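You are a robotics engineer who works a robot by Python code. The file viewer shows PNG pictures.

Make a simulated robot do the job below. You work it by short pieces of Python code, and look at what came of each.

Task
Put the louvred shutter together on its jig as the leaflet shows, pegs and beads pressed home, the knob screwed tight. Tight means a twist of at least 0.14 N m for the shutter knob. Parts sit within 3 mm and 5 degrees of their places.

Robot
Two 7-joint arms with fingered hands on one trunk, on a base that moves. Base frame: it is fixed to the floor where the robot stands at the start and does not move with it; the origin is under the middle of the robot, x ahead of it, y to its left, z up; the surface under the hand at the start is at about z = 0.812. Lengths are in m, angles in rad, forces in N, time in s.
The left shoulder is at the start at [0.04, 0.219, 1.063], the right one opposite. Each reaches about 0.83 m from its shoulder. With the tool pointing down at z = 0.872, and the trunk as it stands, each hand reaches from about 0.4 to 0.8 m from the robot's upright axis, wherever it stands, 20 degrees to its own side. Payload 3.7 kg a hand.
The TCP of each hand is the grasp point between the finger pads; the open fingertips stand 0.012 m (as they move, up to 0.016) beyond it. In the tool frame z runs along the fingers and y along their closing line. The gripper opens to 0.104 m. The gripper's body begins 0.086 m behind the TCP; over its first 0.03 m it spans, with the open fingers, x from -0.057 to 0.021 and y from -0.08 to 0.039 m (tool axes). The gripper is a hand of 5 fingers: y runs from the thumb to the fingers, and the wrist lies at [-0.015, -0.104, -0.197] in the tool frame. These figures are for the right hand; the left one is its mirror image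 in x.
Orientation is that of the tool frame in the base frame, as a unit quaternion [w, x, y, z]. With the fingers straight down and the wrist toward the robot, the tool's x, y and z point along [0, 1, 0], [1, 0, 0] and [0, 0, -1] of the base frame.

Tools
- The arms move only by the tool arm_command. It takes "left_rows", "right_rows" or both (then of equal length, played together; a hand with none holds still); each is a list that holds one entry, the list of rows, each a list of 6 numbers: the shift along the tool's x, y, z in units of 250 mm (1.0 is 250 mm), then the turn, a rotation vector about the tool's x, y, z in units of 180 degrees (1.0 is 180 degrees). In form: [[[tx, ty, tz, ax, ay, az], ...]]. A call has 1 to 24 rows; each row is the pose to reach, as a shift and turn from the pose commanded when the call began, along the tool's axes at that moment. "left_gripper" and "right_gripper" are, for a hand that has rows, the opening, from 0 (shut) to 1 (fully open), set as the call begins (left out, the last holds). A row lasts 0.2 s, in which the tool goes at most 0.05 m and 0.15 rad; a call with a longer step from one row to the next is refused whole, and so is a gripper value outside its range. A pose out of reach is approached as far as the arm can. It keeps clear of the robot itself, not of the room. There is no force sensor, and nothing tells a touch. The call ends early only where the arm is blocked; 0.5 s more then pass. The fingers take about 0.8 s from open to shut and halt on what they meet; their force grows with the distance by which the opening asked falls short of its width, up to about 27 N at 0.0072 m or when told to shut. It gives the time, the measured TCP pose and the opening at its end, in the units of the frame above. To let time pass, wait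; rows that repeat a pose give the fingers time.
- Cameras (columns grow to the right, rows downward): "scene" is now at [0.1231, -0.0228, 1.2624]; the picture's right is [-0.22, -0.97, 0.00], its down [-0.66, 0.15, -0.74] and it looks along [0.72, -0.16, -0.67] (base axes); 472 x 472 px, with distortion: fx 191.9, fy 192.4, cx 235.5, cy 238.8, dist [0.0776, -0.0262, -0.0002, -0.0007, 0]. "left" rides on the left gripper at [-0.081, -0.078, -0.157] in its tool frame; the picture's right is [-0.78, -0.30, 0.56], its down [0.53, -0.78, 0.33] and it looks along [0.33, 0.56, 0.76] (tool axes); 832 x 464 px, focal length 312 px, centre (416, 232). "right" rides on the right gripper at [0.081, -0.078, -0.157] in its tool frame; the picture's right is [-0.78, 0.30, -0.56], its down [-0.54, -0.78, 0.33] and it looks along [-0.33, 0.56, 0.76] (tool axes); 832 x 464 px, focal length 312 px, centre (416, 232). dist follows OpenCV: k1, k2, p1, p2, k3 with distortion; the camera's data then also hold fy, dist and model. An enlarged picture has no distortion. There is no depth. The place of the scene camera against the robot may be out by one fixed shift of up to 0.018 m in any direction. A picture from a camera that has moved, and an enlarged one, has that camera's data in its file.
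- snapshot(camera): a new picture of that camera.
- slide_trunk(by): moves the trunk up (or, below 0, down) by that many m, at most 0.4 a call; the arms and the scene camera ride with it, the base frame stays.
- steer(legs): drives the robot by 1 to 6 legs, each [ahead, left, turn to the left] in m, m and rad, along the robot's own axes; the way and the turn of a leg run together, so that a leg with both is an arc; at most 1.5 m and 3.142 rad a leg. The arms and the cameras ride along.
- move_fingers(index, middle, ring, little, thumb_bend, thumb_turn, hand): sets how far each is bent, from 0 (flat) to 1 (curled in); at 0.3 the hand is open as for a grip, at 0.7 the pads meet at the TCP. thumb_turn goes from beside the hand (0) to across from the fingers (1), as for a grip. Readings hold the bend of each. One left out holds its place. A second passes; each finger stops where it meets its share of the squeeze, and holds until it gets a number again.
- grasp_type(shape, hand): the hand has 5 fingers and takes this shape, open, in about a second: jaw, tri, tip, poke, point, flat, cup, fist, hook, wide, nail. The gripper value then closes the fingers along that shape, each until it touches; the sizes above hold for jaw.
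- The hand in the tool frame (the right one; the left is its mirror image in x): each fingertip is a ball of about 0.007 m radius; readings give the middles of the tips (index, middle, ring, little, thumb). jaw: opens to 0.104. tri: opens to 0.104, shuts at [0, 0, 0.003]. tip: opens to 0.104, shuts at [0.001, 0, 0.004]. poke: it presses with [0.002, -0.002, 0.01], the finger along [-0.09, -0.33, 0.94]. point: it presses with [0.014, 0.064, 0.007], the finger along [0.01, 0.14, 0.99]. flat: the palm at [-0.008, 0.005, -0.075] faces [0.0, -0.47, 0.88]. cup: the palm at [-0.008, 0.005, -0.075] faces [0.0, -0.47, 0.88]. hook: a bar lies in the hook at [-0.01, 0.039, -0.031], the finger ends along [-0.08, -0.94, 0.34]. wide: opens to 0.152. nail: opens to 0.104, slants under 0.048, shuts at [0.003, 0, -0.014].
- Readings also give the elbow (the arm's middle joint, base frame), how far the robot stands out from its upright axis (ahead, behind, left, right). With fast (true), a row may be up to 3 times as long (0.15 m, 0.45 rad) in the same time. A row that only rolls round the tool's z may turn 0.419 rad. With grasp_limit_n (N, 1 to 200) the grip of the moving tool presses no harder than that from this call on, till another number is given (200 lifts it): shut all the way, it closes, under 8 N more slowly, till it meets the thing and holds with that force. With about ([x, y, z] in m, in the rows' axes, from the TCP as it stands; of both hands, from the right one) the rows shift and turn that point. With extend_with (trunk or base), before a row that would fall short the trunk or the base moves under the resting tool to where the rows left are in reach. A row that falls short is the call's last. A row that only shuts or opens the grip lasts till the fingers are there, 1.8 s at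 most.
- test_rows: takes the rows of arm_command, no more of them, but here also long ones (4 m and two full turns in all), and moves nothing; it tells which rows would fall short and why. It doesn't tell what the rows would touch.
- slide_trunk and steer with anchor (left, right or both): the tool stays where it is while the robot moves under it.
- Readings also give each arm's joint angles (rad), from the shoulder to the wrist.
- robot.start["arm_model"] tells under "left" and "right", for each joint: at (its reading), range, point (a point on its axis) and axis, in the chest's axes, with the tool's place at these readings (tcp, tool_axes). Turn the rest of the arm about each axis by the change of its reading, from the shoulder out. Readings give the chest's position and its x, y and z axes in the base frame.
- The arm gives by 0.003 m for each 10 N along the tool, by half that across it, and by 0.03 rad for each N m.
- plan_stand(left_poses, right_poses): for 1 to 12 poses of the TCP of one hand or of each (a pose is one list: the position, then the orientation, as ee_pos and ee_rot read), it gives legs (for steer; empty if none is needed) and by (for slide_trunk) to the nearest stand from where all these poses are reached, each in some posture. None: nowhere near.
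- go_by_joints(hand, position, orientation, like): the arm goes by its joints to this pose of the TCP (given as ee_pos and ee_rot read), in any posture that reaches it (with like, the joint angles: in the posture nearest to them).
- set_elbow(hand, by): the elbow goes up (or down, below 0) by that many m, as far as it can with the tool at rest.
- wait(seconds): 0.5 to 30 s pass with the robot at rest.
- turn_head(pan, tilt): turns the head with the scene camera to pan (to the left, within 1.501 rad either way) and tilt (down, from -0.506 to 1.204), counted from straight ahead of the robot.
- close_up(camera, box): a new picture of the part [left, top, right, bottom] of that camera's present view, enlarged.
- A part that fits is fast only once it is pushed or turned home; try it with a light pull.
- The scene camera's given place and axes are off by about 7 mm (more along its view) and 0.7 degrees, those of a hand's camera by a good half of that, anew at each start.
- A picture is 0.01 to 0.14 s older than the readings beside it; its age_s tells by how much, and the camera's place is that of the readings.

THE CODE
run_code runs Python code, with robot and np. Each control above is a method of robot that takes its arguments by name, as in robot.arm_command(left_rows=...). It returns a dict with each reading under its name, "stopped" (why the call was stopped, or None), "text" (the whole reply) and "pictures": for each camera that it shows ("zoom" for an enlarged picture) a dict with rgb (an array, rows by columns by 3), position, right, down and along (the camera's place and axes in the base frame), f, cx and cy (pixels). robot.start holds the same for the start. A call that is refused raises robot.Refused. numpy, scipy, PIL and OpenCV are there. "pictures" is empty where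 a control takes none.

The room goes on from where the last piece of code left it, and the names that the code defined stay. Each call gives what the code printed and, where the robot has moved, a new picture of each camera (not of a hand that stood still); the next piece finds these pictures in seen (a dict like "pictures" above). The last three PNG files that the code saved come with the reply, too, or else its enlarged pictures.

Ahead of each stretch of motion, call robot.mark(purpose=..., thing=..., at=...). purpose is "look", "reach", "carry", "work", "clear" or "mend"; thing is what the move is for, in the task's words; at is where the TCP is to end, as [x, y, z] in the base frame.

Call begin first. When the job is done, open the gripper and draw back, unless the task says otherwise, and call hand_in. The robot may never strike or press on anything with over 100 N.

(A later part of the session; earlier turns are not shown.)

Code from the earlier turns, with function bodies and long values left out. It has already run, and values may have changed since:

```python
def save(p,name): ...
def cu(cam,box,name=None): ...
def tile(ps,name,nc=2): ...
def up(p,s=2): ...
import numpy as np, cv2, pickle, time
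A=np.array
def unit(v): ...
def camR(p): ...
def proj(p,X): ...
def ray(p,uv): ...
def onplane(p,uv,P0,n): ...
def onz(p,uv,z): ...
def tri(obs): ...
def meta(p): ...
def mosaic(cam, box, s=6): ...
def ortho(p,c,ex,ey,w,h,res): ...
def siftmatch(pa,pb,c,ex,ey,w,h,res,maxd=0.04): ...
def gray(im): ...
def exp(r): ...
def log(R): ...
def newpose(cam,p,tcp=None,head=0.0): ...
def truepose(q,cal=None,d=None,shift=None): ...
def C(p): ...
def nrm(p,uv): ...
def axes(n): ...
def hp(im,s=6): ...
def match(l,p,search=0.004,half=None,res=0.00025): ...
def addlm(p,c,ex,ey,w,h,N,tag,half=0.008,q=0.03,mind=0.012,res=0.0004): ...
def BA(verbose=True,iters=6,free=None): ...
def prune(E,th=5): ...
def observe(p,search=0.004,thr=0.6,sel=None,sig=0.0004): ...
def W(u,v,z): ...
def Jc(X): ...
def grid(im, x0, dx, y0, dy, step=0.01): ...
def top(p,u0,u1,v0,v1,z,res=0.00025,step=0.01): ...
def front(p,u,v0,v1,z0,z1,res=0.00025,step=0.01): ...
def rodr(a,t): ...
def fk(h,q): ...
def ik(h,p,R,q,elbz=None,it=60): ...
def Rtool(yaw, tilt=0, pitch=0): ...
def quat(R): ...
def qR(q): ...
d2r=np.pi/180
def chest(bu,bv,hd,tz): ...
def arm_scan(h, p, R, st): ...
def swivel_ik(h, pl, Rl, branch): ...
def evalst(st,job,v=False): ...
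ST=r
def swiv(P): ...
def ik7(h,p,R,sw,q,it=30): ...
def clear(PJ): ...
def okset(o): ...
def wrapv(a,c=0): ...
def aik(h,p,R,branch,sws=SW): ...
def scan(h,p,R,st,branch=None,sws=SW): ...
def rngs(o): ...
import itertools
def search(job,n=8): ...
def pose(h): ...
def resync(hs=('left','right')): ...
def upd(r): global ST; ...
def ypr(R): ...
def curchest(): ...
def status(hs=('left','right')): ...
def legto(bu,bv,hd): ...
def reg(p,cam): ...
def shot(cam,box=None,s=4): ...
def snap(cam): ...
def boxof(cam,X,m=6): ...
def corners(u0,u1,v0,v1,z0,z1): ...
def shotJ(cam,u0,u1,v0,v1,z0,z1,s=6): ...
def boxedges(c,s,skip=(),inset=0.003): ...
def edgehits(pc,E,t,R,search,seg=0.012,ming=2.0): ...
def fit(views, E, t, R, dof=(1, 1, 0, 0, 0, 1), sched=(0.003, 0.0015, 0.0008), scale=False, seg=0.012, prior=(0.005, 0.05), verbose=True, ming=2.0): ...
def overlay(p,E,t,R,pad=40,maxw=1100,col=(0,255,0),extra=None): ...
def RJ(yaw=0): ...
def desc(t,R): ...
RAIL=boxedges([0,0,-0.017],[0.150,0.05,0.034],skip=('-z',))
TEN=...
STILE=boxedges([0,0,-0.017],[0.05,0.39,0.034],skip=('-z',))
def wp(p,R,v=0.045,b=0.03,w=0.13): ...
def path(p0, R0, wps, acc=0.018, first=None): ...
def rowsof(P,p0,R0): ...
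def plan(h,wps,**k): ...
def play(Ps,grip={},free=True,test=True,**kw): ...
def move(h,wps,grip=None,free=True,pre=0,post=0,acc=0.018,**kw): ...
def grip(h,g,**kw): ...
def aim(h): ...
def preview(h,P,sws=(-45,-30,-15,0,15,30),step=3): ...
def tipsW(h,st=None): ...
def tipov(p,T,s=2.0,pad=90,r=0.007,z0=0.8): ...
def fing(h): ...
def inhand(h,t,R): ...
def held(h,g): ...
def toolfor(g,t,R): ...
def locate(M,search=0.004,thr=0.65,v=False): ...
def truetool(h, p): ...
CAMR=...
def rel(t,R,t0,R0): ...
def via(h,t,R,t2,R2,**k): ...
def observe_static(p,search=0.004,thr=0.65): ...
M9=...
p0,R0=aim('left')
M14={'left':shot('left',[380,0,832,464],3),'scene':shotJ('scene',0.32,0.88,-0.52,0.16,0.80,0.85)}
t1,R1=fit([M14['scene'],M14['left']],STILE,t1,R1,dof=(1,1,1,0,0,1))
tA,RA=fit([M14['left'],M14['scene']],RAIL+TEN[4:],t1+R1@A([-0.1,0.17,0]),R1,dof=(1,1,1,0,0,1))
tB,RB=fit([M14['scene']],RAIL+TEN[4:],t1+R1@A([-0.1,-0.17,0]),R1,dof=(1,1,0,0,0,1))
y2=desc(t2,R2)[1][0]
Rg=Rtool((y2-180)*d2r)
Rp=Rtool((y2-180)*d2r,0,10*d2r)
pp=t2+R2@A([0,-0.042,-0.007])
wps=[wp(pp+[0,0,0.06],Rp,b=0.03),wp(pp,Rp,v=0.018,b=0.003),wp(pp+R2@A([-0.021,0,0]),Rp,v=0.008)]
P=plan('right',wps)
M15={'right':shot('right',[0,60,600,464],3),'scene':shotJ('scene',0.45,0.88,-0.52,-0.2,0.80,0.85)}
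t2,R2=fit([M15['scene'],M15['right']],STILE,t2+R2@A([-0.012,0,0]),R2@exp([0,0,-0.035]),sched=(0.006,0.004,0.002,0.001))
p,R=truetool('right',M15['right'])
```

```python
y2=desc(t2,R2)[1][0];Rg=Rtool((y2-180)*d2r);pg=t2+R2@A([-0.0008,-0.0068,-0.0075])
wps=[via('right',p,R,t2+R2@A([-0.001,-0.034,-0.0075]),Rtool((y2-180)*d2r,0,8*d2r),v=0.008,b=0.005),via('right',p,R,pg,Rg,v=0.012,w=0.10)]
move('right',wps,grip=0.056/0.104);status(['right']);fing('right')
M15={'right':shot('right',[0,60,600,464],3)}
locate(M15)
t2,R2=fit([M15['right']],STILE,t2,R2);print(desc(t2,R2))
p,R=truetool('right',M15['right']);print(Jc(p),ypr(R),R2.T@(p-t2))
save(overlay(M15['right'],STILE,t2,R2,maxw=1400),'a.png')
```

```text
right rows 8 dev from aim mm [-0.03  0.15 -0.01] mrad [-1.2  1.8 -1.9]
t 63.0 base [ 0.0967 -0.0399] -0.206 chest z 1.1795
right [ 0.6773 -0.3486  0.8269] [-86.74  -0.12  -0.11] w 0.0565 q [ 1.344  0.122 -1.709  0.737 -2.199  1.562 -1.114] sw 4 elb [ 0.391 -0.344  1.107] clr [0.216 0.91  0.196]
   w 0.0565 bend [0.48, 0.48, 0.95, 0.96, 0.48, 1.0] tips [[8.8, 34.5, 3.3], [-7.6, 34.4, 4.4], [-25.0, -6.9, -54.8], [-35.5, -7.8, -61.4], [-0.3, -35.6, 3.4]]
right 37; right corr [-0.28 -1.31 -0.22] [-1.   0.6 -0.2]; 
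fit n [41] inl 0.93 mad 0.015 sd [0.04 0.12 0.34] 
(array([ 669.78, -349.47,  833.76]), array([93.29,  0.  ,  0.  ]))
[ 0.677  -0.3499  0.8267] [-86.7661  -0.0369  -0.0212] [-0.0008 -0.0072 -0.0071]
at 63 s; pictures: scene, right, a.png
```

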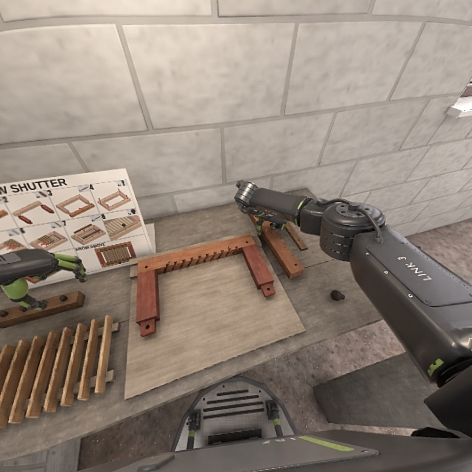

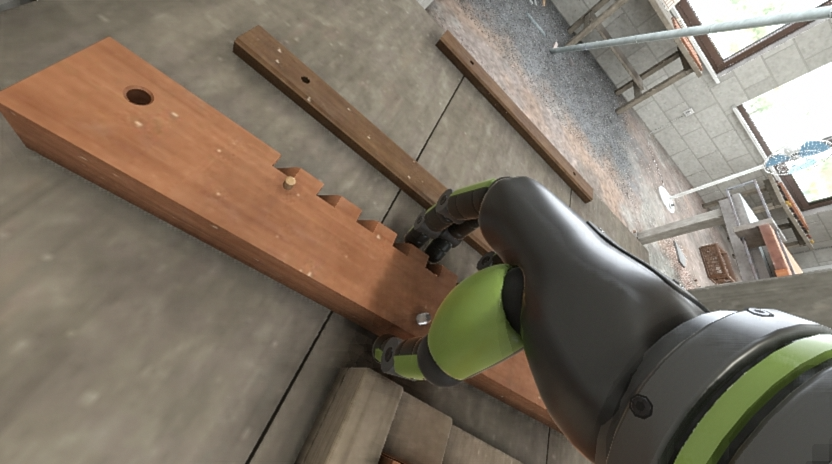

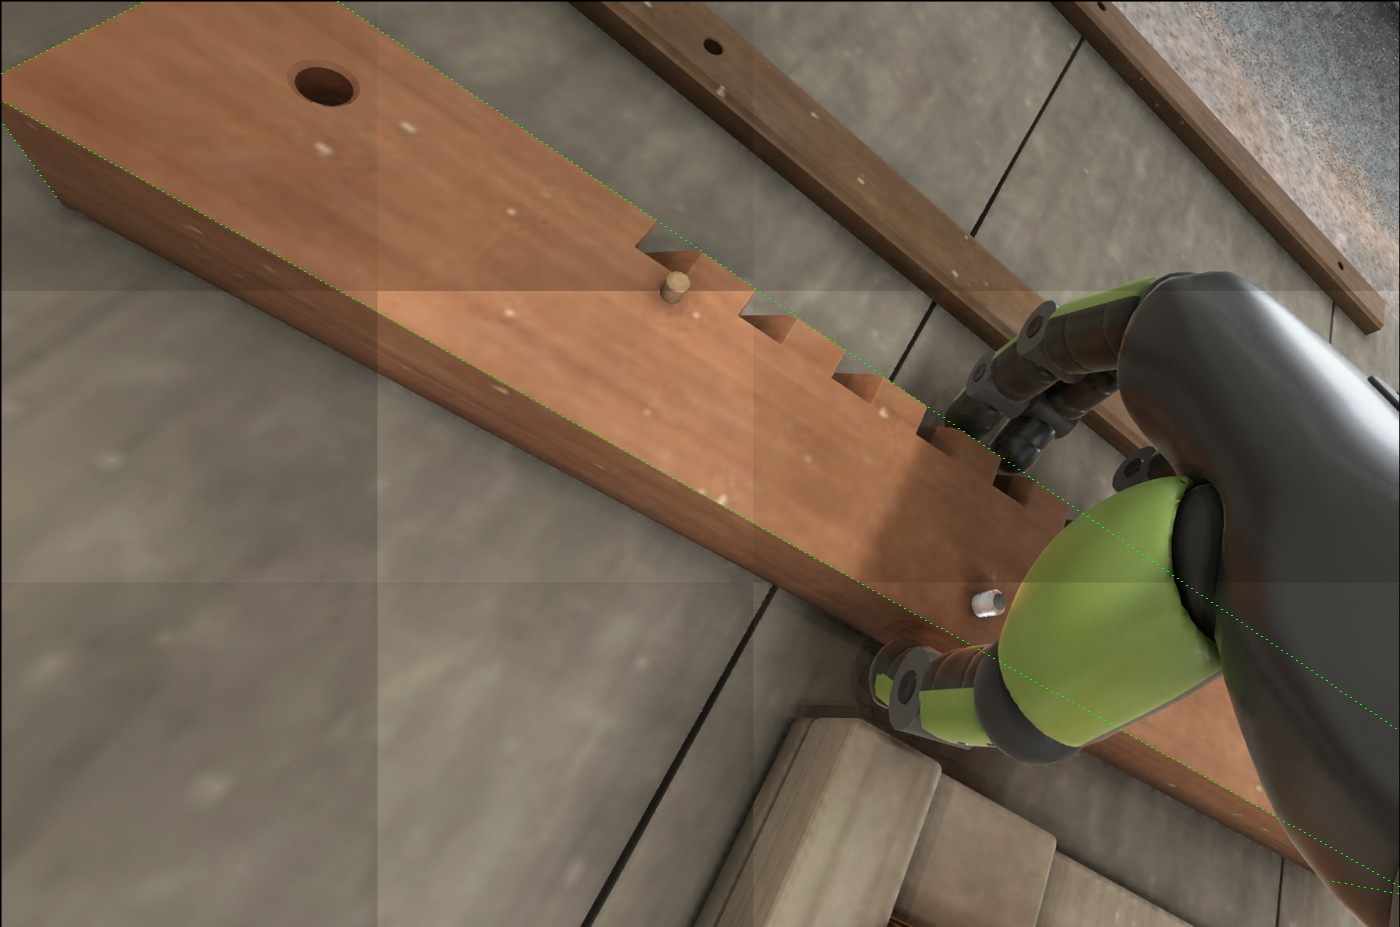

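```python
grip('right',0.034/0.104,grasp_limit_n=22);fing('right')
b=A(ST['right_bend'])
if abs(b[0]-b[1])<0.04 and abs(b[0]-b[4])<0.05:
    g2=inhand('right',t2,R2)
    robot.mark(purpose='carry',thing='second stile',at=list(t1+R1@A([-0.2,0.007,-0.007])))
    p0,R0=aim('right')
    move('right',[wp(p0+W(-0.004,-0.003,0.075),R0,v=0.02)],acc=0.008);fing('right');status(['right'])
    M16={'right':shot('right',[0,60,600,464],3),'scene':shotJ('scene',0.45,0.88,-0.52,-0.2,0.80,0.92)}
    locate(M16)
    t2,R2=fit([M16['right'],M16['scene']],STILE,*held('right',g2),dof=(1,1,1,1,1,1),sched=(0.008,0.005,0.003,0.0015,0.001));print(desc(t2,R2))
    tile([overlay(M16['right'],STILE,t2,R2,maxw=1000),overlay(M16['scene'],STILE,t2,R2,maxw=700)],'a.png')
```

```text
right rows 1 dev from aim mm [0.08 0.12 0.  ] mrad [2.  0.2 2. ]
   w 0.0418 bend [0.53, 0.53, 1.0, 1.0, 0.55, 1.0] tips [[7.5, 28.9, 3.4], [-8.8, 30.4, 3.5], [-24.5, -6.2, -64.3], [-35.9, -5.1, -70.5], [0.2, -29.7, 3.0]]
right rows 6 dev from aim mm [ 1.62 -3.85 -2.3 ] mrad [ 2.   0.2 -0. ]
   w 0.0417 bend [0.53, 0.53, 1.0, 1.0, 0.55, 1.0] tips [[8.6, 30.5, 4.3], [-8.8, 30.4, 3.5], [-24.5, -6.8, -64.7], [-37.4, -5.5, -70.2], [0.5, -29.3, 2.8]]
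t 66.6 base [ 0.0967 -0.0399] -0.206 chest z 1.1795
right [ 0.6749 -0.3554  0.8996] [-86.74  -0.01  -0.11] w 0.0417 q [ 1.47   0.211 -1.679  0.916 -2.15   1.698 -1.114] sw 4 elb [ 0.39  -0.372  1.147] clr [0.201 0.916 0.269]
right 47; scene 66; right corr [ 0.31  0.18 -0.96] [ 1.5  0.2 -1.1]; scene corr [-0.18 -0.08  0.02] [ 0.1 -0.1  0.3]; 
fit n [42, 67] inl 0.83 mad 0.065 sd [0.08 0.11 0.15 1.01 1.79 0.54] 
(array([ 666.06, -354.96,  907.59]), array([93.18, -0.36, -1.97]))
at 67 s; pictures: scene, right, a.png
```

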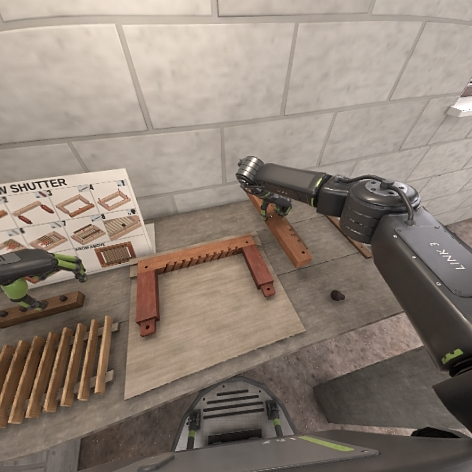

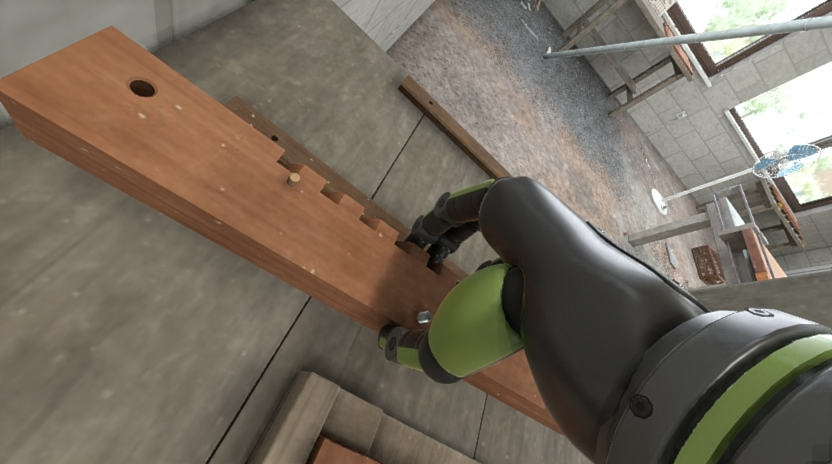

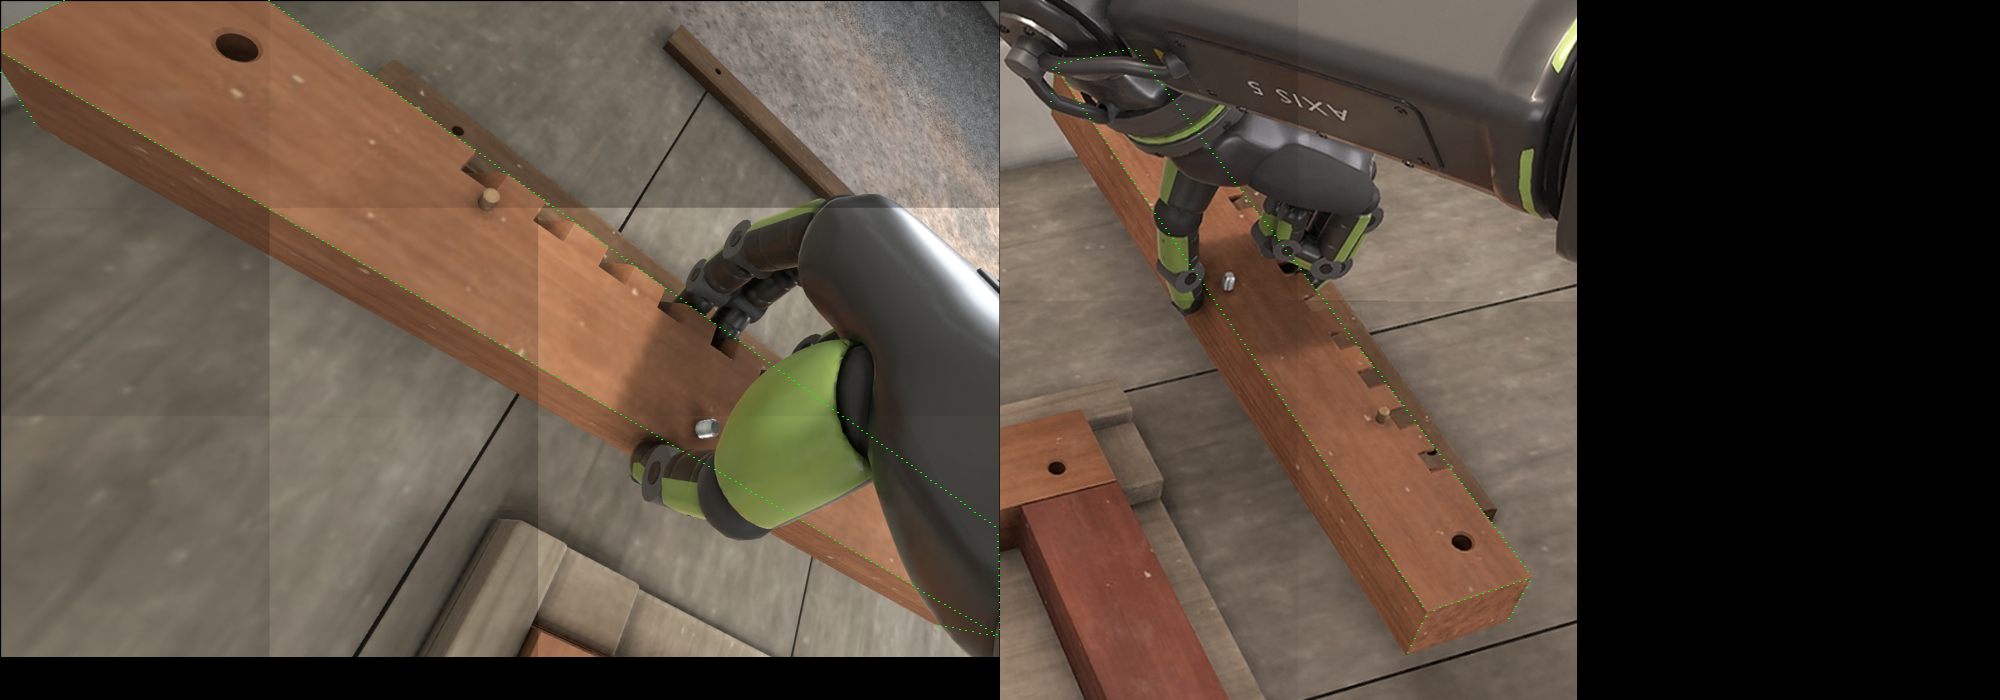

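```python
g2=inhand('right',t2,R2)
Rflip=R1@exp([0,0,np.pi])
pa,Ra=toolfor(g2,t1+R1@A([-0.244,0,0.010]),Rflip)
p0,R0=aim('right')
Rm=exp(0.12*log(Ra@R0.T))@R0
wps=[wp(p0+(pa-p0)*[0.1,0.1,0]+[0,0,0.018],Rm,v=0.03,w=0.11,b=0.03),wp([pa[0],pa[1],0.915],Ra,v=0.035,w=0.11,b=0.025),wp(pa,Ra,v=0.018)]
P=plan('right',wps,acc=0.01);preview('right',P,step=3)
move('right',wps,acc=0.01);status(['right']);fing('right')
M17={'right':shot('right',[0,0,832,464],3),'scene':shotJ('scene',0.33,0.68,-0.30,0.16,0.80,0.87),'left':shot('left',[380,0,832,330],3)}
locate(M17)
t2,R2=fit(list(M17.values()),STILE,*held('right',g2),dof=(1,1,1,1,1,1),sched=(0.005,0.003,0.0015,0.001));print(rel(t2,R2@exp([0,0,np.pi]),t1,R1))
tile([overlay(M17['right'],STILE,t2,R2,maxw=1000),overlay(M17['scene'],STILE,t2,R2,maxw=1000,pad=100),overlay(M17['left'],STILE,t2,R2,maxw=700,pad=100)],'a.png')
```

```text
[ 0.665 -0.342  0.91 ] [-83.  -0.   0.] mg [-0.14  0.09  0.16  0.26  0.38  0.45] pillar [0.21 0.2  0.19 0.19 0.2  0.2 ] wall 1.01
[ 0.623 -0.3    0.921] [-69.  -0.  -0.] mg [-0.13 -0.01  0.09  0.22  0.37  0.44] pillar [0.2  0.18 0.17 0.17 0.18 0.19] wall 1.03
[ 0.575 -0.25   0.92 ] [-55.  -1.  -1.] mg [-0.13 -0.05  0.05  0.2   0.37  0.44] pillar [0.19 0.17 0.16 0.16 0.17 0.18] wall 1.04
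[ 0.527 -0.2    0.92 ] [-40.  -1.  -1.] mg [-0.15 -0.08  0.04  0.19  0.37  0.45] pillar [0.18 0.17 0.16 0.16 0.17 0.19] wall 1.03
[ 0.479 -0.15   0.919] [-25.  -1.  -1.] mg [-0.16 -0.09  0.03  0.19  0.36  0.36] pillar [0.19 0.18 0.17 0.18 0.19 0.2 ] wall 1.02
[ 0.43  -0.101  0.919] [-11.  -1.  -2.] mg [-0.16 -0.09  0.04  0.19  0.24  0.24] pillar [0.2  0.2  0.19 0.2  0.21 0.22] wall 1.0
[ 0.394 -0.063  0.893] [ 0. -1. -2.] mg [-0.14 -0.02  0.09  0.21  0.21  0.21] pillar [0.21 0.21 0.21 0.22 0.23 0.24] wall 0.95
[ 0.394 -0.063  0.851] [ 0. -1. -2.] mg [-0.22 -0.03  0.14  0.27  0.27  0.27] pillar [0.19 0.19 0.21 0.22 0.23 0.25] wall 0.94
right rows 23 dev from aim mm [-0.33  1.08  2.85] mrad [-2.8 -0.  -2. ]
t 71.5 base [ 0.0967 -0.0399] -0.206 chest z 1.1811
right [ 0.3937 -0.0646  0.8504] [ 0.22 -0.37 -2.25] w 0.0413 q [ 1.445  0.068 -2.019  2.244 -2.524  1.653 -1.054] sw 7 elb [ 0.399 -0.328  1.134] clr [0.226 0.736 0.219]
   w 0.0413 bend [0.53, 0.53, 1.0, 1.0, 0.55, 1.0] tips [[9.0, 29.2, 3.9], [-8.8, 30.4, 3.5], [-24.5, -6.8, -64.7], [-37.4, -5.5, -70.2], [0.5, -29.3, 2.8]]
right 63; scene 103; left 73; right corr [-0.18 -0.63  0.46] [ 0.7  0.  -0. ]; scene corr [0.19 0.18 0.13] [-0.   0.1 -0.2]; left corr [0.44 0.39 0.07] [ 0.4 -0.7  0.6]; 
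fit n [46, 42, 32] inl 0.89 mad 0.051 sd [0.03 0.05 0.09 0.63 1.64 0.26] 
(array([-243.27,    1.98,   11.57]), array([-0.06, -0.19,  1.6 ]))
at 71 s; pictures: scene, right, a.png
```

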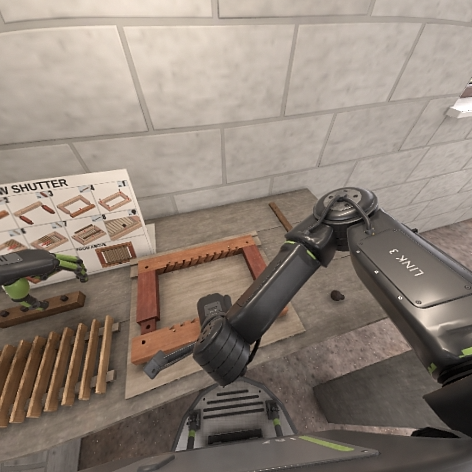

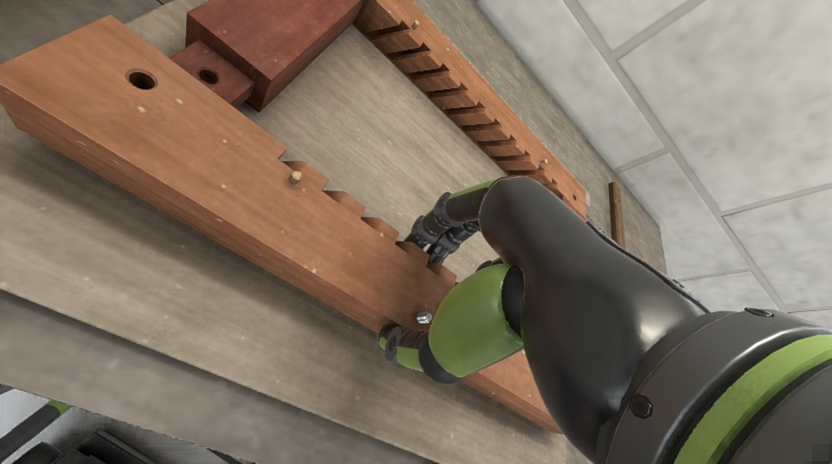

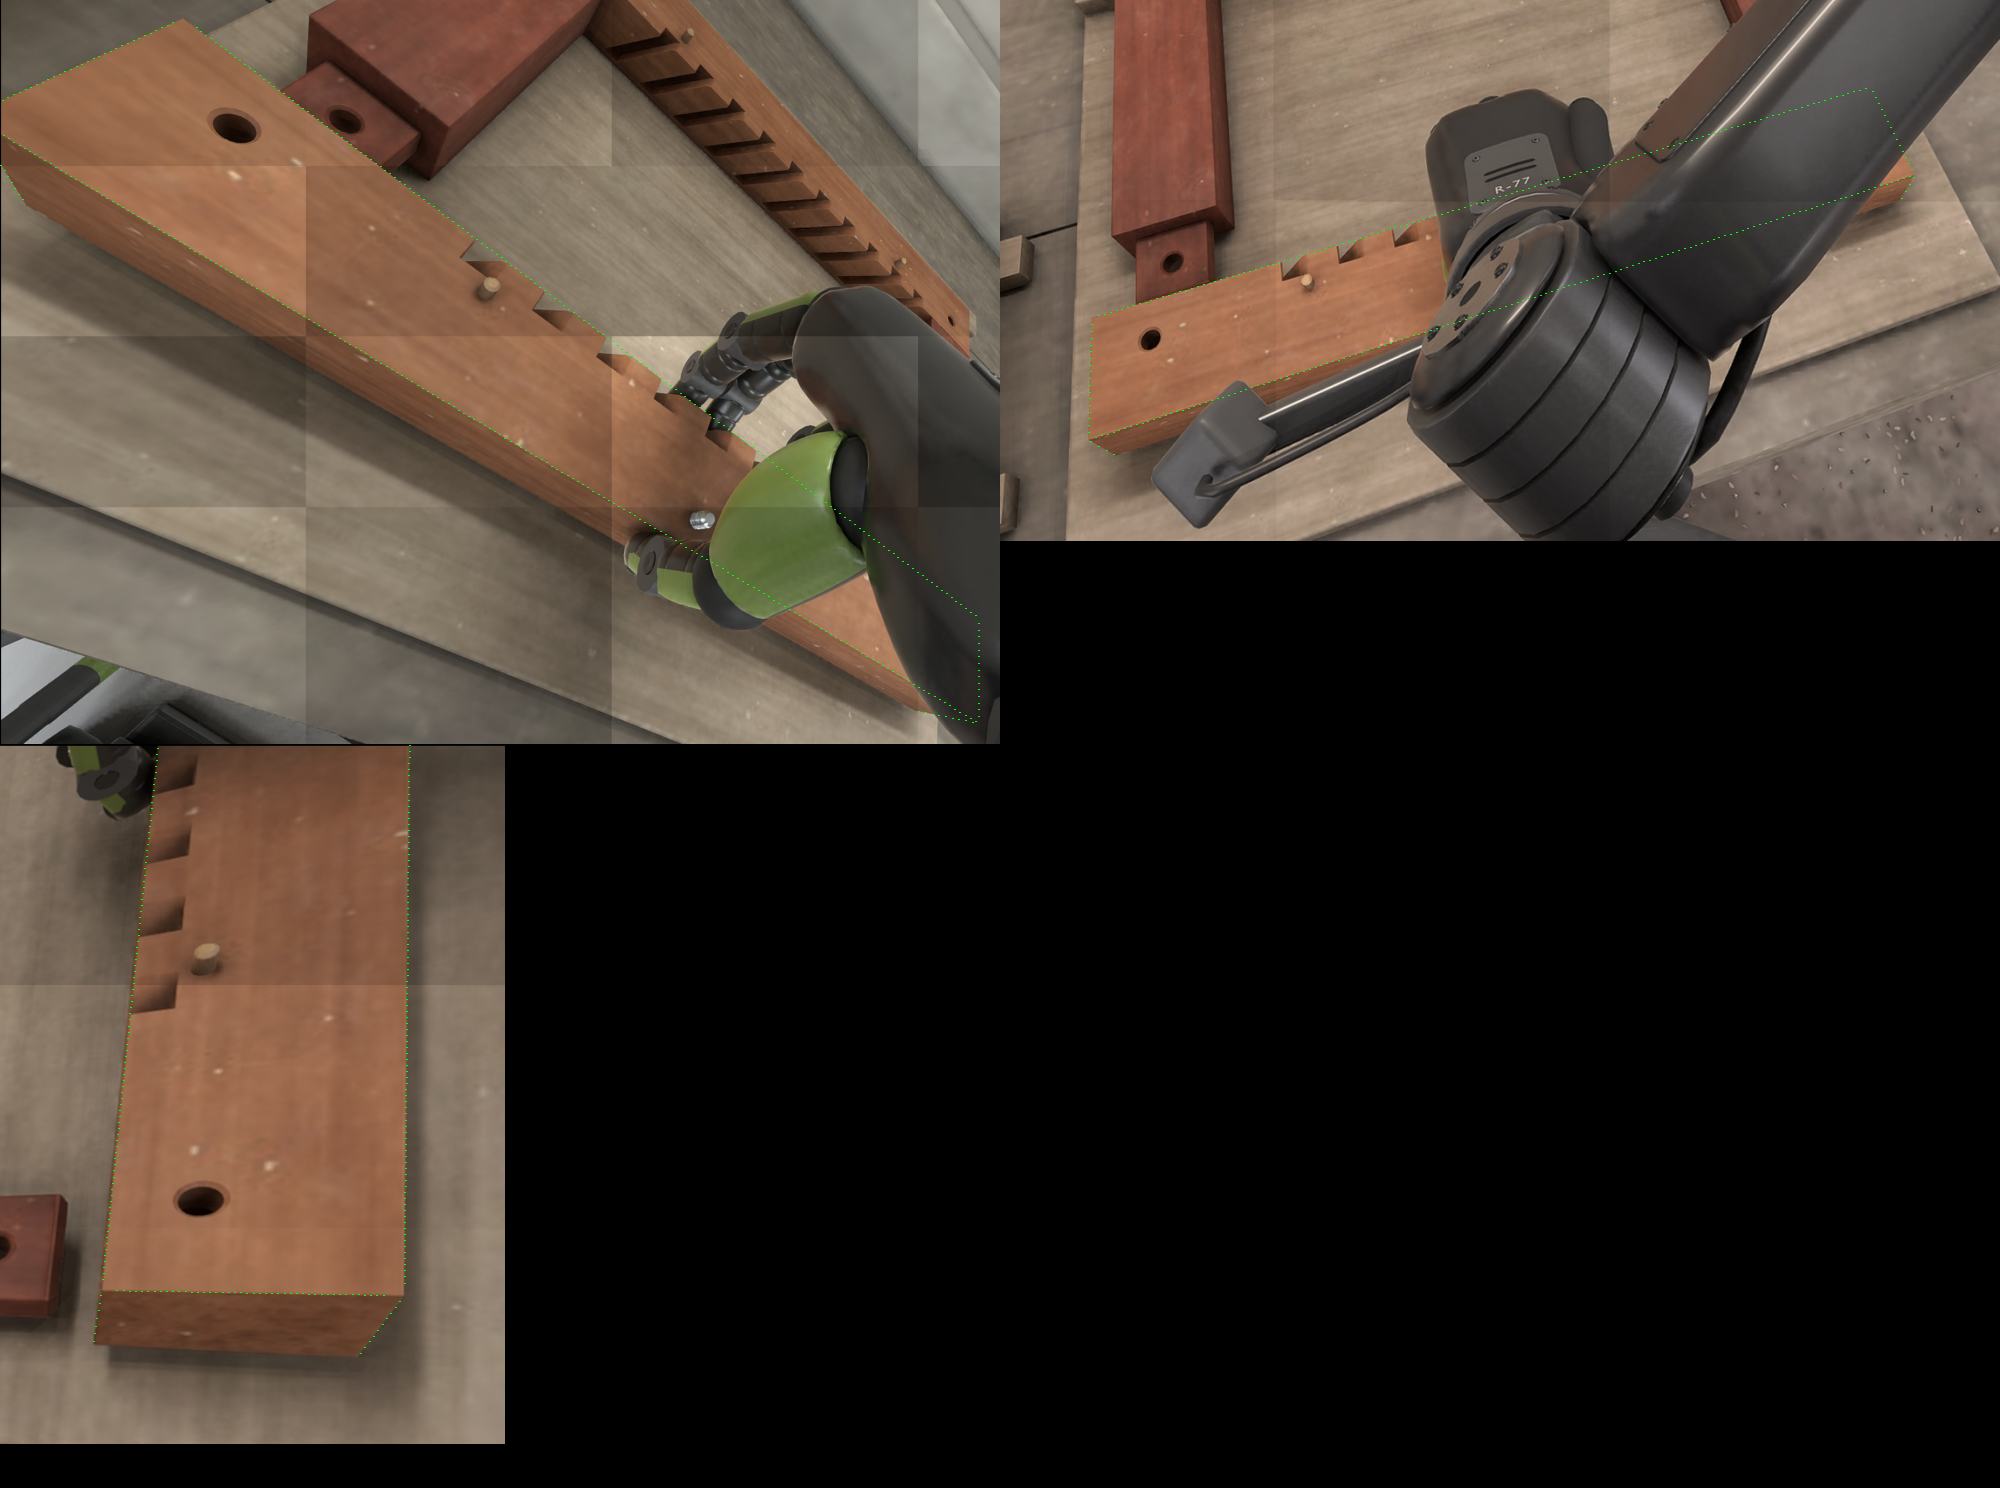

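```python
wps=[via('right',t2,R2,t1+R1@A([-0.239,-0.0001,0.002]),Rflip,v=0.008,b=0.002),via('right',t2,R2,t1+R1@A([-0.2355,-0.0001,-0.0009]),Rflip,v=0.004)]
move('right',wps,free=False);status(['right'])
M17={'right':shot('right',[0,0,560,464],3),'scene':shotJ('scene',0.33,0.68,-0.30,0.16,0.80,0.87),'left':shot('left',[380,0,832,330],3)}
locate(M17)
t2,R2=fit(list(M17.values()),STILE,t1+R1@A([-0.2355,0,0]),Rflip,dof=(1,1,1,1,1,1),sched=(0.004,0.002,0.001));print(rel(t2,R2@exp([0,0,np.pi]),t1,R1))
tile([overlay(M17['right'],STILE,t2,R2,maxw=800),overlay(M17['left'],STILE,t2,R2,maxw=600,pad=200)],'a.png')
```

```text
right rows 3 dev from aim mm [-1.31 -0.11  1.28] mrad [ 2.4 -2.8  1.8]
t 72.5 base [ 0.0967 -0.0399] -0.206 chest z 1.1812
right [ 0.4001 -0.0669  0.839 ] [ 0.38 -0.33 -3.71] w 0.0413 q [ 1.436  0.061 -2.046  2.199 -2.532  1.632 -1.073] sw 8 elb [ 0.398 -0.326  1.131] clr [0.227 0.734 0.207]
right 35; scene 106; left 71; right corr [ 0.43 -1.49 -0.19] [ 0.4 -0.  -0.7]; scene corr [0.17 0.19 0.14] [-0.   0.2 -0.2]; left corr [0.42 0.34 0.07] [ 0.4 -0.7  0.6]; 
fit n [43, 48, 34] inl 0.87 mad 0.052 sd [0.04 0.05 0.09 0.67 1.87 0.29] 
(array([-236.53,   -0.3 ,    0.02]), array([-0.06,  0.09,  0.  ]))
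at 72 s; pictures: scene, right, a.png
```

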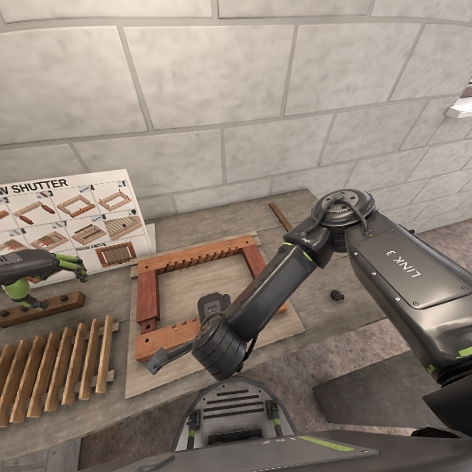

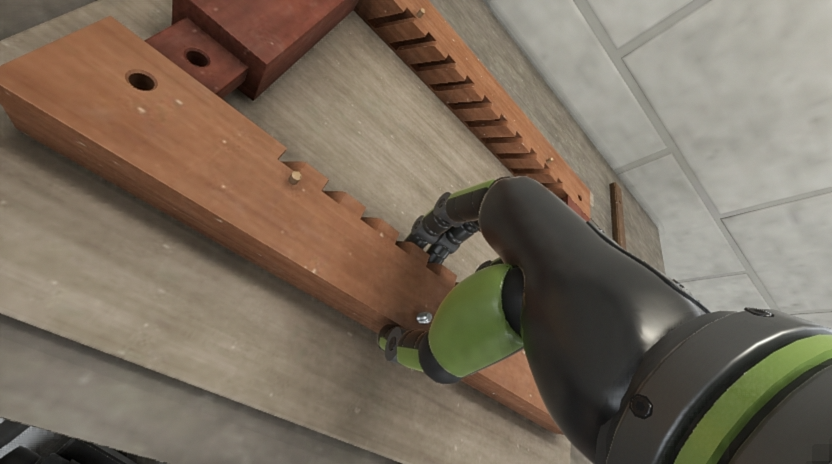

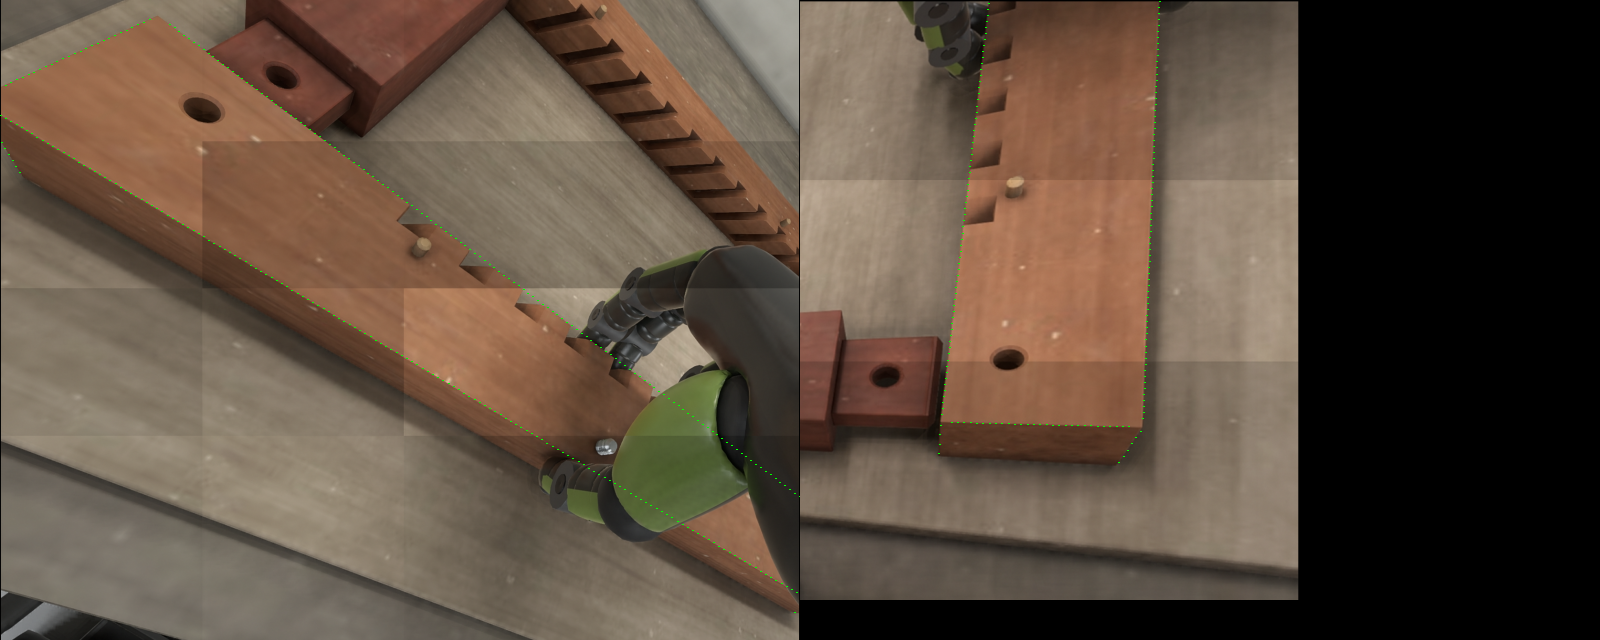

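```python
p0,R0=aim('right')
robot.mark(purpose='work',thing='second stile',at=list(p0+R1@A([0.039,0,0])))
move('right',[wp(p0+R1@A([0.010,0.0002,-0.0002]),R0,v=0.005,b=0.003),wp(p0+R1@A([0.0395,0.0002,-0.0002]),R0,v=0.008)],free=False);status(['right']);fing('right')
M18={'right':shot('right',[0,0,560,464],3),'scene':shotJ('scene',0.33,0.68,-0.30,0.16,0.80,0.87),'left':shot('left',[380,0,832,330],3)}
locate(M18)
t2,R2=fit(list(M18.values()),STILE,t1+R1@A([-0.2,0,0]),Rflip,dof=(1,1,1,1,1,1),sched=(0.004,0.002,0.001));print(rel(t2,R2@exp([0,0,np.pi]),t1,R1))
tile([overlay(M18['right'],STILE,t2,R2,maxw=800),overlay(M18['left'],STILE,t2,R2,maxw=600,pad=200)],'a.png')
```

```text
right rows 6 dev from aim mm [-3.12  2.    1.38] mrad [6.2 1.8 0.2]
t 74.1 base [ 0.0966 -0.0399] -0.206 chest z 1.1809
right [ 0.4378 -0.0645  0.8389] [ 0.29 -0.07 -3.49] w 0.0407 q [ 1.468  0.086 -2.025  2.094 -2.503  1.522 -1.164] sw 10 elb [ 0.397 -0.334  1.141] clr [0.223 0.733 0.207]
   w 0.0407 bend [0.53, 0.54, 1.0, 1.0, 0.55, 1.0] tips [[9.0, 29.2, 3.9], [-9.4, 28.8, 3.7], [-25.4, -3.9, -65.5], [-37.4, -5.5, -70.2], [-0.5, -30.1, 3.1]]
right 31; scene 92; left 68; right corr [-0.54 -0.45 -0.21] [-0.   0.2 -1.7]; scene corr [0.15 0.14 0.05] [-0.   0.1 -0.2]; left corr [-0.61 -0.76 -0.79] [ 0.4  0.4 -0.3]; 
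fit n [47, 40, 39] inl 0.87 mad 0.058 sd [0.04 0.05 0.1  0.66 1.93 0.3 ] 
(array([-200.13,    0.77,   -0.02]), array([0.03, 0.25, 0.02]))
at 74 s; pictures: scene, right, a.png
```

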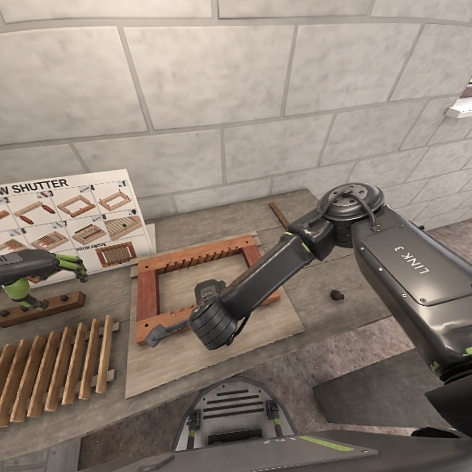

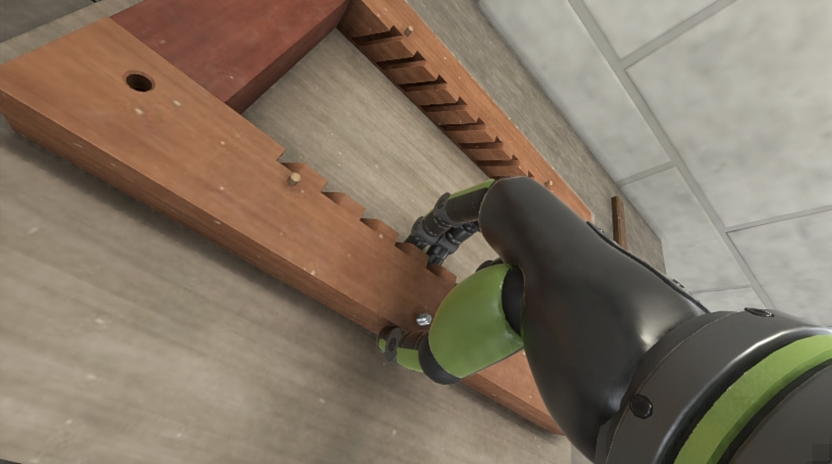

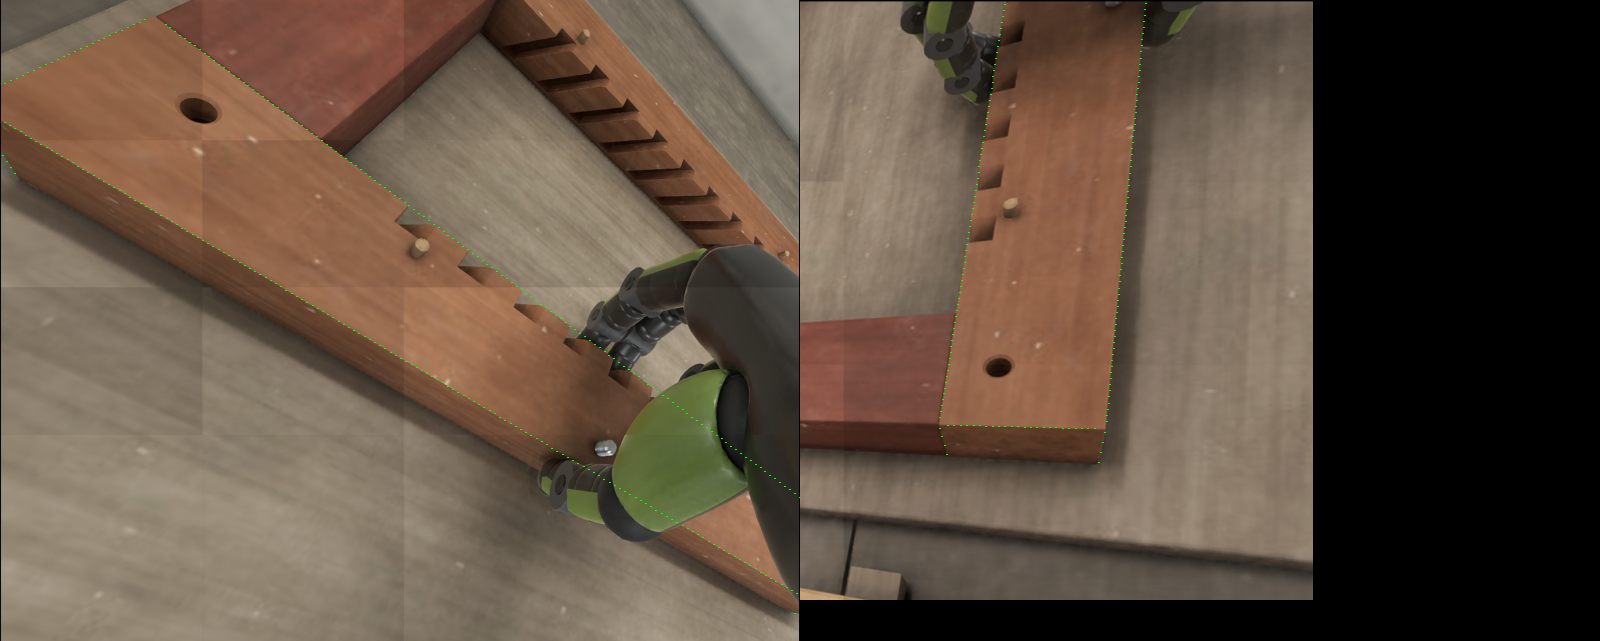

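```python
CAMT={'right':A([0.081,-0.078,-0.157]),'left':A([-0.081,-0.078,-0.157])}
def camat(h,p,R):
    Rc=R@CAMR[h];return dict(position=p+R@CAMT[h],right=Rc[:,0],down=Rc[:,1],along=Rc[:,2],f=312.5,cx=416,cy=232)
TG=A([W(u,v,0.85) for u in(0.62,0.455) for v in(-0.243,-0.2,-0.15,-0.1,-0.05,0,0.04,0.097)])
res=[]
for wu,wv,wz in itertools.product((0.55,0.58,0.61),(-0.50,-0.53,-0.56),(1.1,1.16,1.22)):
  for yaw,pitch,tilt in itertools.product((-10,0,15,30,45),(0,15,30,45),(-30,-15,0,15)):
    R=Rtool(yaw*d2r,tilt*d2r,pitch*d2r);p=W(wu,wv,wz)+R@A([0.015,0.104,0.197])
    hp_=Jc(p+A([[0.01,0.06,0.01],[0,-0.06,0.01],[0.1,-0.078,-0.157]])@R.T)
    if hp_[:,1].max()>-0.38 or hp_[:,2].min()<0.92: continue
    o=scan('right',p,R,curchest(),sws=A([-10,5,20.]))
    if o is None or o['mg'].min()<0.2 or o['dp'].min()<0.12 or o['Q'][1,6]>0: continue
    uv=proj(camat('right',p,R),TG);vis=(uv[:,0]>8)&(uv[:,1]>8)&(uv[:,1]<456)&((uv[:,0]<350)|(uv[:,1]<165))
    res.append((vis.sum()-0.002*(abs(yaw)+abs(pitch)+abs(tilt)),(wu,wv,wz,yaw,pitch,tilt),vis.astype(int),np.round(o['Q'][1],2),np.round(Jc(p),3),round(o['dp'].min(),3)))
res.sort(key=lambda r:-r[0])
for r in res[:8]: print(r)
```

```text
at 74 s; pictures: none, as the robot has not moved
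```

```python
for wu,wv,wz in itertools.product((0.58,0.61,0.64),(-0.44,-0.48,-0.52),(1.12,1.2)):
    R=Rtool(10*d2r,0,20*d2r);p=W(wu,wv,wz)+R@A([0.015,0.104,0.197])
    o=scan('right',p,R,curchest(),sws=A([-10,5,20.]))
    print(wu,wv,wz,np.round(Jc(p),2),None if o is None else (np.round(o['mg'],2),np.round(o['dp'],3),np.round(o['Q'][1],2)))
```

```text
0.58 -0.44 1.12 [ 0.67 -0.34  0.94] (array([-0.03, -0.07, -0.1 ]), array([0.082, 0.084, 0.092]), array([ 1.5 ,  0.72, -1.66,  1.21, -1.26,  0.75, -3.07]))
0.58 -0.44 1.2 [ 0.67 -0.34  1.02] (array([ 0.03, -0.02, -0.12]), array([0.083, 0.081, 0.086]), array([ 1.67,  0.73, -1.69,  1.23, -1.2 ,  0.87, -3.02]))
0.58 -0.48 1.12 [ 0.67 -0.38  0.94] (array([-0.1 , -0.04,  0.07]), array([0.076, 0.077, 0.085]), array([ 1.5 ,  0.74, -1.65,  1.11, -1.15,  0.8 ,  3.05]))
0.58 -0.48 1.2 [ 0.67 -0.38  1.02] (array([-0.11, -0.11, -0.  ]), array([0.076, 0.074, 0.08 ]), array([ 1.67,  0.75, -1.7 ,  1.13, -1.11,  0.91,  3.11]))
0.58 -0.52 1.12 [ 0.67 -0.42  0.94] (array([0.06, 0.12, 0.22]), array([0.076, 0.076, 0.083]), array([ 1.49,  0.75, -1.64,  0.97, -1.05,  0.86,  2.89]))
0.58 -0.52 1.2 [ 0.67 -0.42  1.02] (array([-0.03,  0.04,  0.14]), array([0.075, 0.073, 0.078]), array([ 1.67,  0.76, -1.7 ,  1.  , -1.03,  0.97,  2.97]))
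0.61 -0.44 1.12 [ 0.7  -0.34  0.94] (array([-0.14, -0.1 ,  0.01]), array([0.111, 0.111, 0.118]), array([ 1.5 ,  0.61, -1.66,  1.01, -1.17,  0.79,  3.1 ]))
0.61 -0.44 1.2 [ 0.7  -0.34  1.02] (array([-0.07, -0.12, -0.07]), array([0.11 , 0.109, 0.114]), array([ 1.66,  0.62, -1.68,  1.03, -1.14,  0.9 , -3.12]))
0.61 -0.48 1.12 [ 0.7  -0.38  0.94] (array([0.01, 0.06, 0.16]), array([0.109, 0.109, 0.114]), array([ 1.49,  0.62, -1.65,  0.89, -1.07,  0.85,  2.94]))
0.61 -0.48 1.2 [ 0.7  -0.38  1.02] (array([-0.07, -0.02,  0.08]), array([0.107, 0.106, 0.11 ]), array([ 1.65,  0.63, -1.68,  0.92, -1.06,  0.95,  3.02]))
0.61 -0.52 1.12 [ 0.7  -0.42  0.94] (array([0.17, 0.23, 0.31]), array([0.113, 0.112, 0.117]), array([ 1.49,  0.61, -1.64,  0.73, -0.97,  0.92,  2.78]))
0.61 -0.52 1.2 [ 0.7  -0.42  1.02] (array([0.08, 0.14, 0.22]), array([0.11 , 0.109, 0.113]), array([ 1.64,  0.62, -1.68,  0.76, -0.97,  1.03,  2.87]))
0.64 -0.44 1.12 [ 0.73 -0.34  0.94] (array([-0.  ,  0.04,  0.13]), array([0.145, 0.145, 0.15 ]), array([ 1.49,  0.47, -1.66,  0.76, -1.07,  0.84,  2.96]))
0.64 -0.44 1.2 [ 0.73 -0.34  1.02] (array([-0.08, -0.04,  0.04]), array([0.142, 0.141, 0.145]), array([ 1.64,  0.49, -1.67,  0.79, -1.07,  0.95,  3.04]))
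0.64 -0.48 1.12 [ 0.73 -0.38  0.94] (array([0.17, 0.21, 0.28]), array([0.149, 0.149, 0.152]), array([ 1.49,  0.46, -1.65,  0.59, -0.97,  0.92,  2.79]))
0.64 -0.48 1.2 [ 0.73 -0.38  1.02] (array([0.07, 0.11, 0.18]), array([0.145, 0.144, 0.147]), array([ 1.63,  0.48, -1.67,  0.63, -0.98,  1.02,  2.89]))
0.64 -0.52 1.12 [ 0.73 -0.42  0.94] (array([0.15, 0.15, 0.15]), array([0.179, 0.179, 0.179]), array([ 1.47,  0.32, -1.64,  0.18, -0.84,  1.09,  2.54]))
0.64 -0.52 1.2 [ 0.73 -0.42  1.02] (array([0.29, 0.3 , 0.3 ]), array([0.164, 0.164, 0.165]), array([ 1.62,  0.4 , -1.67,  0.33, -0.89,  1.15,  2.68]))
at 74 s; pictures: none, as the robot has not moved
```

```python
p0,R0=aim('right')
move('right',[wp(p0+R1@A([-0.0012,-0.0012,0.0003]),R0,v=0.003)],free=False)
p0,R0=aim('right')
park=W(0.652,-0.585,0.975)
robot.mark(purpose='clear',thing='second stile',at=list(park))
wps=[wp(p0+W(-0.002,0,0.06),R0,v=0.025,b=0.03),wp(W(0.63,-0.33,0.96),Rtool(-55*d2r),b=0.12),wp(park,Rtool(-85*d2r))]
P=plan('right',wps);preview('right',P,step=2,sws=(-10,5,20))
o=[scan('right',p,R,curchest(),sws=A([5.]))['dp'][0] for p,R in P];assert min(o)>0.105
move('right',wps,grip=0.062/0.104,pre=3)
robot.mark(purpose='reach',thing='peg',at=list(W(0.594,0.312,0.8465)))
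upd(robot.turn_head(pan=0.3,tilt=0.9));status()
```

```text
right rows 1 dev from aim mm [-1.91  3.11  0.88] mrad [4.9 0.3 1.7]
[ 0.44  -0.066  0.851] [ 0. -0. -4.] mg [0.21 0.34 0.4 ] pillar [0.2  0.22 0.23] wall 0.99
[ 0.451 -0.084  0.902] [-3. -1. -3.] mg [0.22 0.35 0.35] pillar [0.2  0.2  0.22] wall 1.01
[ 0.501 -0.153  0.919] [-18.  -1.  -2.] mg [0.21 0.37 0.42] pillar [0.16 0.17 0.18] wall 1.06
[ 0.551 -0.221  0.935] [-32.  -1.  -1.] mg [0.22 0.38 0.56] pillar [0.14 0.15 0.16] wall 1.09
[ 0.597 -0.293  0.95 ] [-46.  -0.  -0.] mg [0.24 0.39 0.57] pillar [0.13 0.13 0.14] wall 1.11
[ 0.628 -0.373  0.961] [-59.  -0.   0.] mg [0.27 0.41 0.57] pillar [0.12 0.12 0.13] wall 1.13
[ 0.642 -0.459  0.968] [-70.   0.   0.] mg [0.31 0.44 0.57] pillar [0.11 0.11 0.12] wall 1.14
[ 0.649 -0.544  0.973] [-80.   0.   0.] mg [0.39 0.49 0.58] pillar [0.12 0.11 0.12] wall 1.13
[ 0.652 -0.584  0.975] [-85.   0.   0.] mg [0.45 0.53 0.6 ] pillar [0.13 0.13 0.13] wall 1.12
right rows 20 dev from aim mm [-0.52  0.77 -0.2 ] mrad [ 1.7  2.3 -0.3]
t 80.9 base [ 0.0967 -0.0399] -0.206 chest z 1.1802
left [0.5309 0.2325 0.9601] [-50.1   -0.55  -0.14] w 0.0634 q [ 1.173  1.714 -1.295  2.14   1.749 -0.808 -0.321] sw 6 elb [0.227 0.481 1.196] clr [0.682 0.184 0.328]
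right [ 0.6512 -0.5846  0.9749] [-85.02  -0.01  -0.11] w 0.0626 q [ 1.637  0.564 -1.782  0.812 -2.056  1.464 -1.567] sw 11 elb [ 0.333 -0.47   1.195] clr [0.122 0.927 0.343]
at 81 s; pictures: scene, right
```

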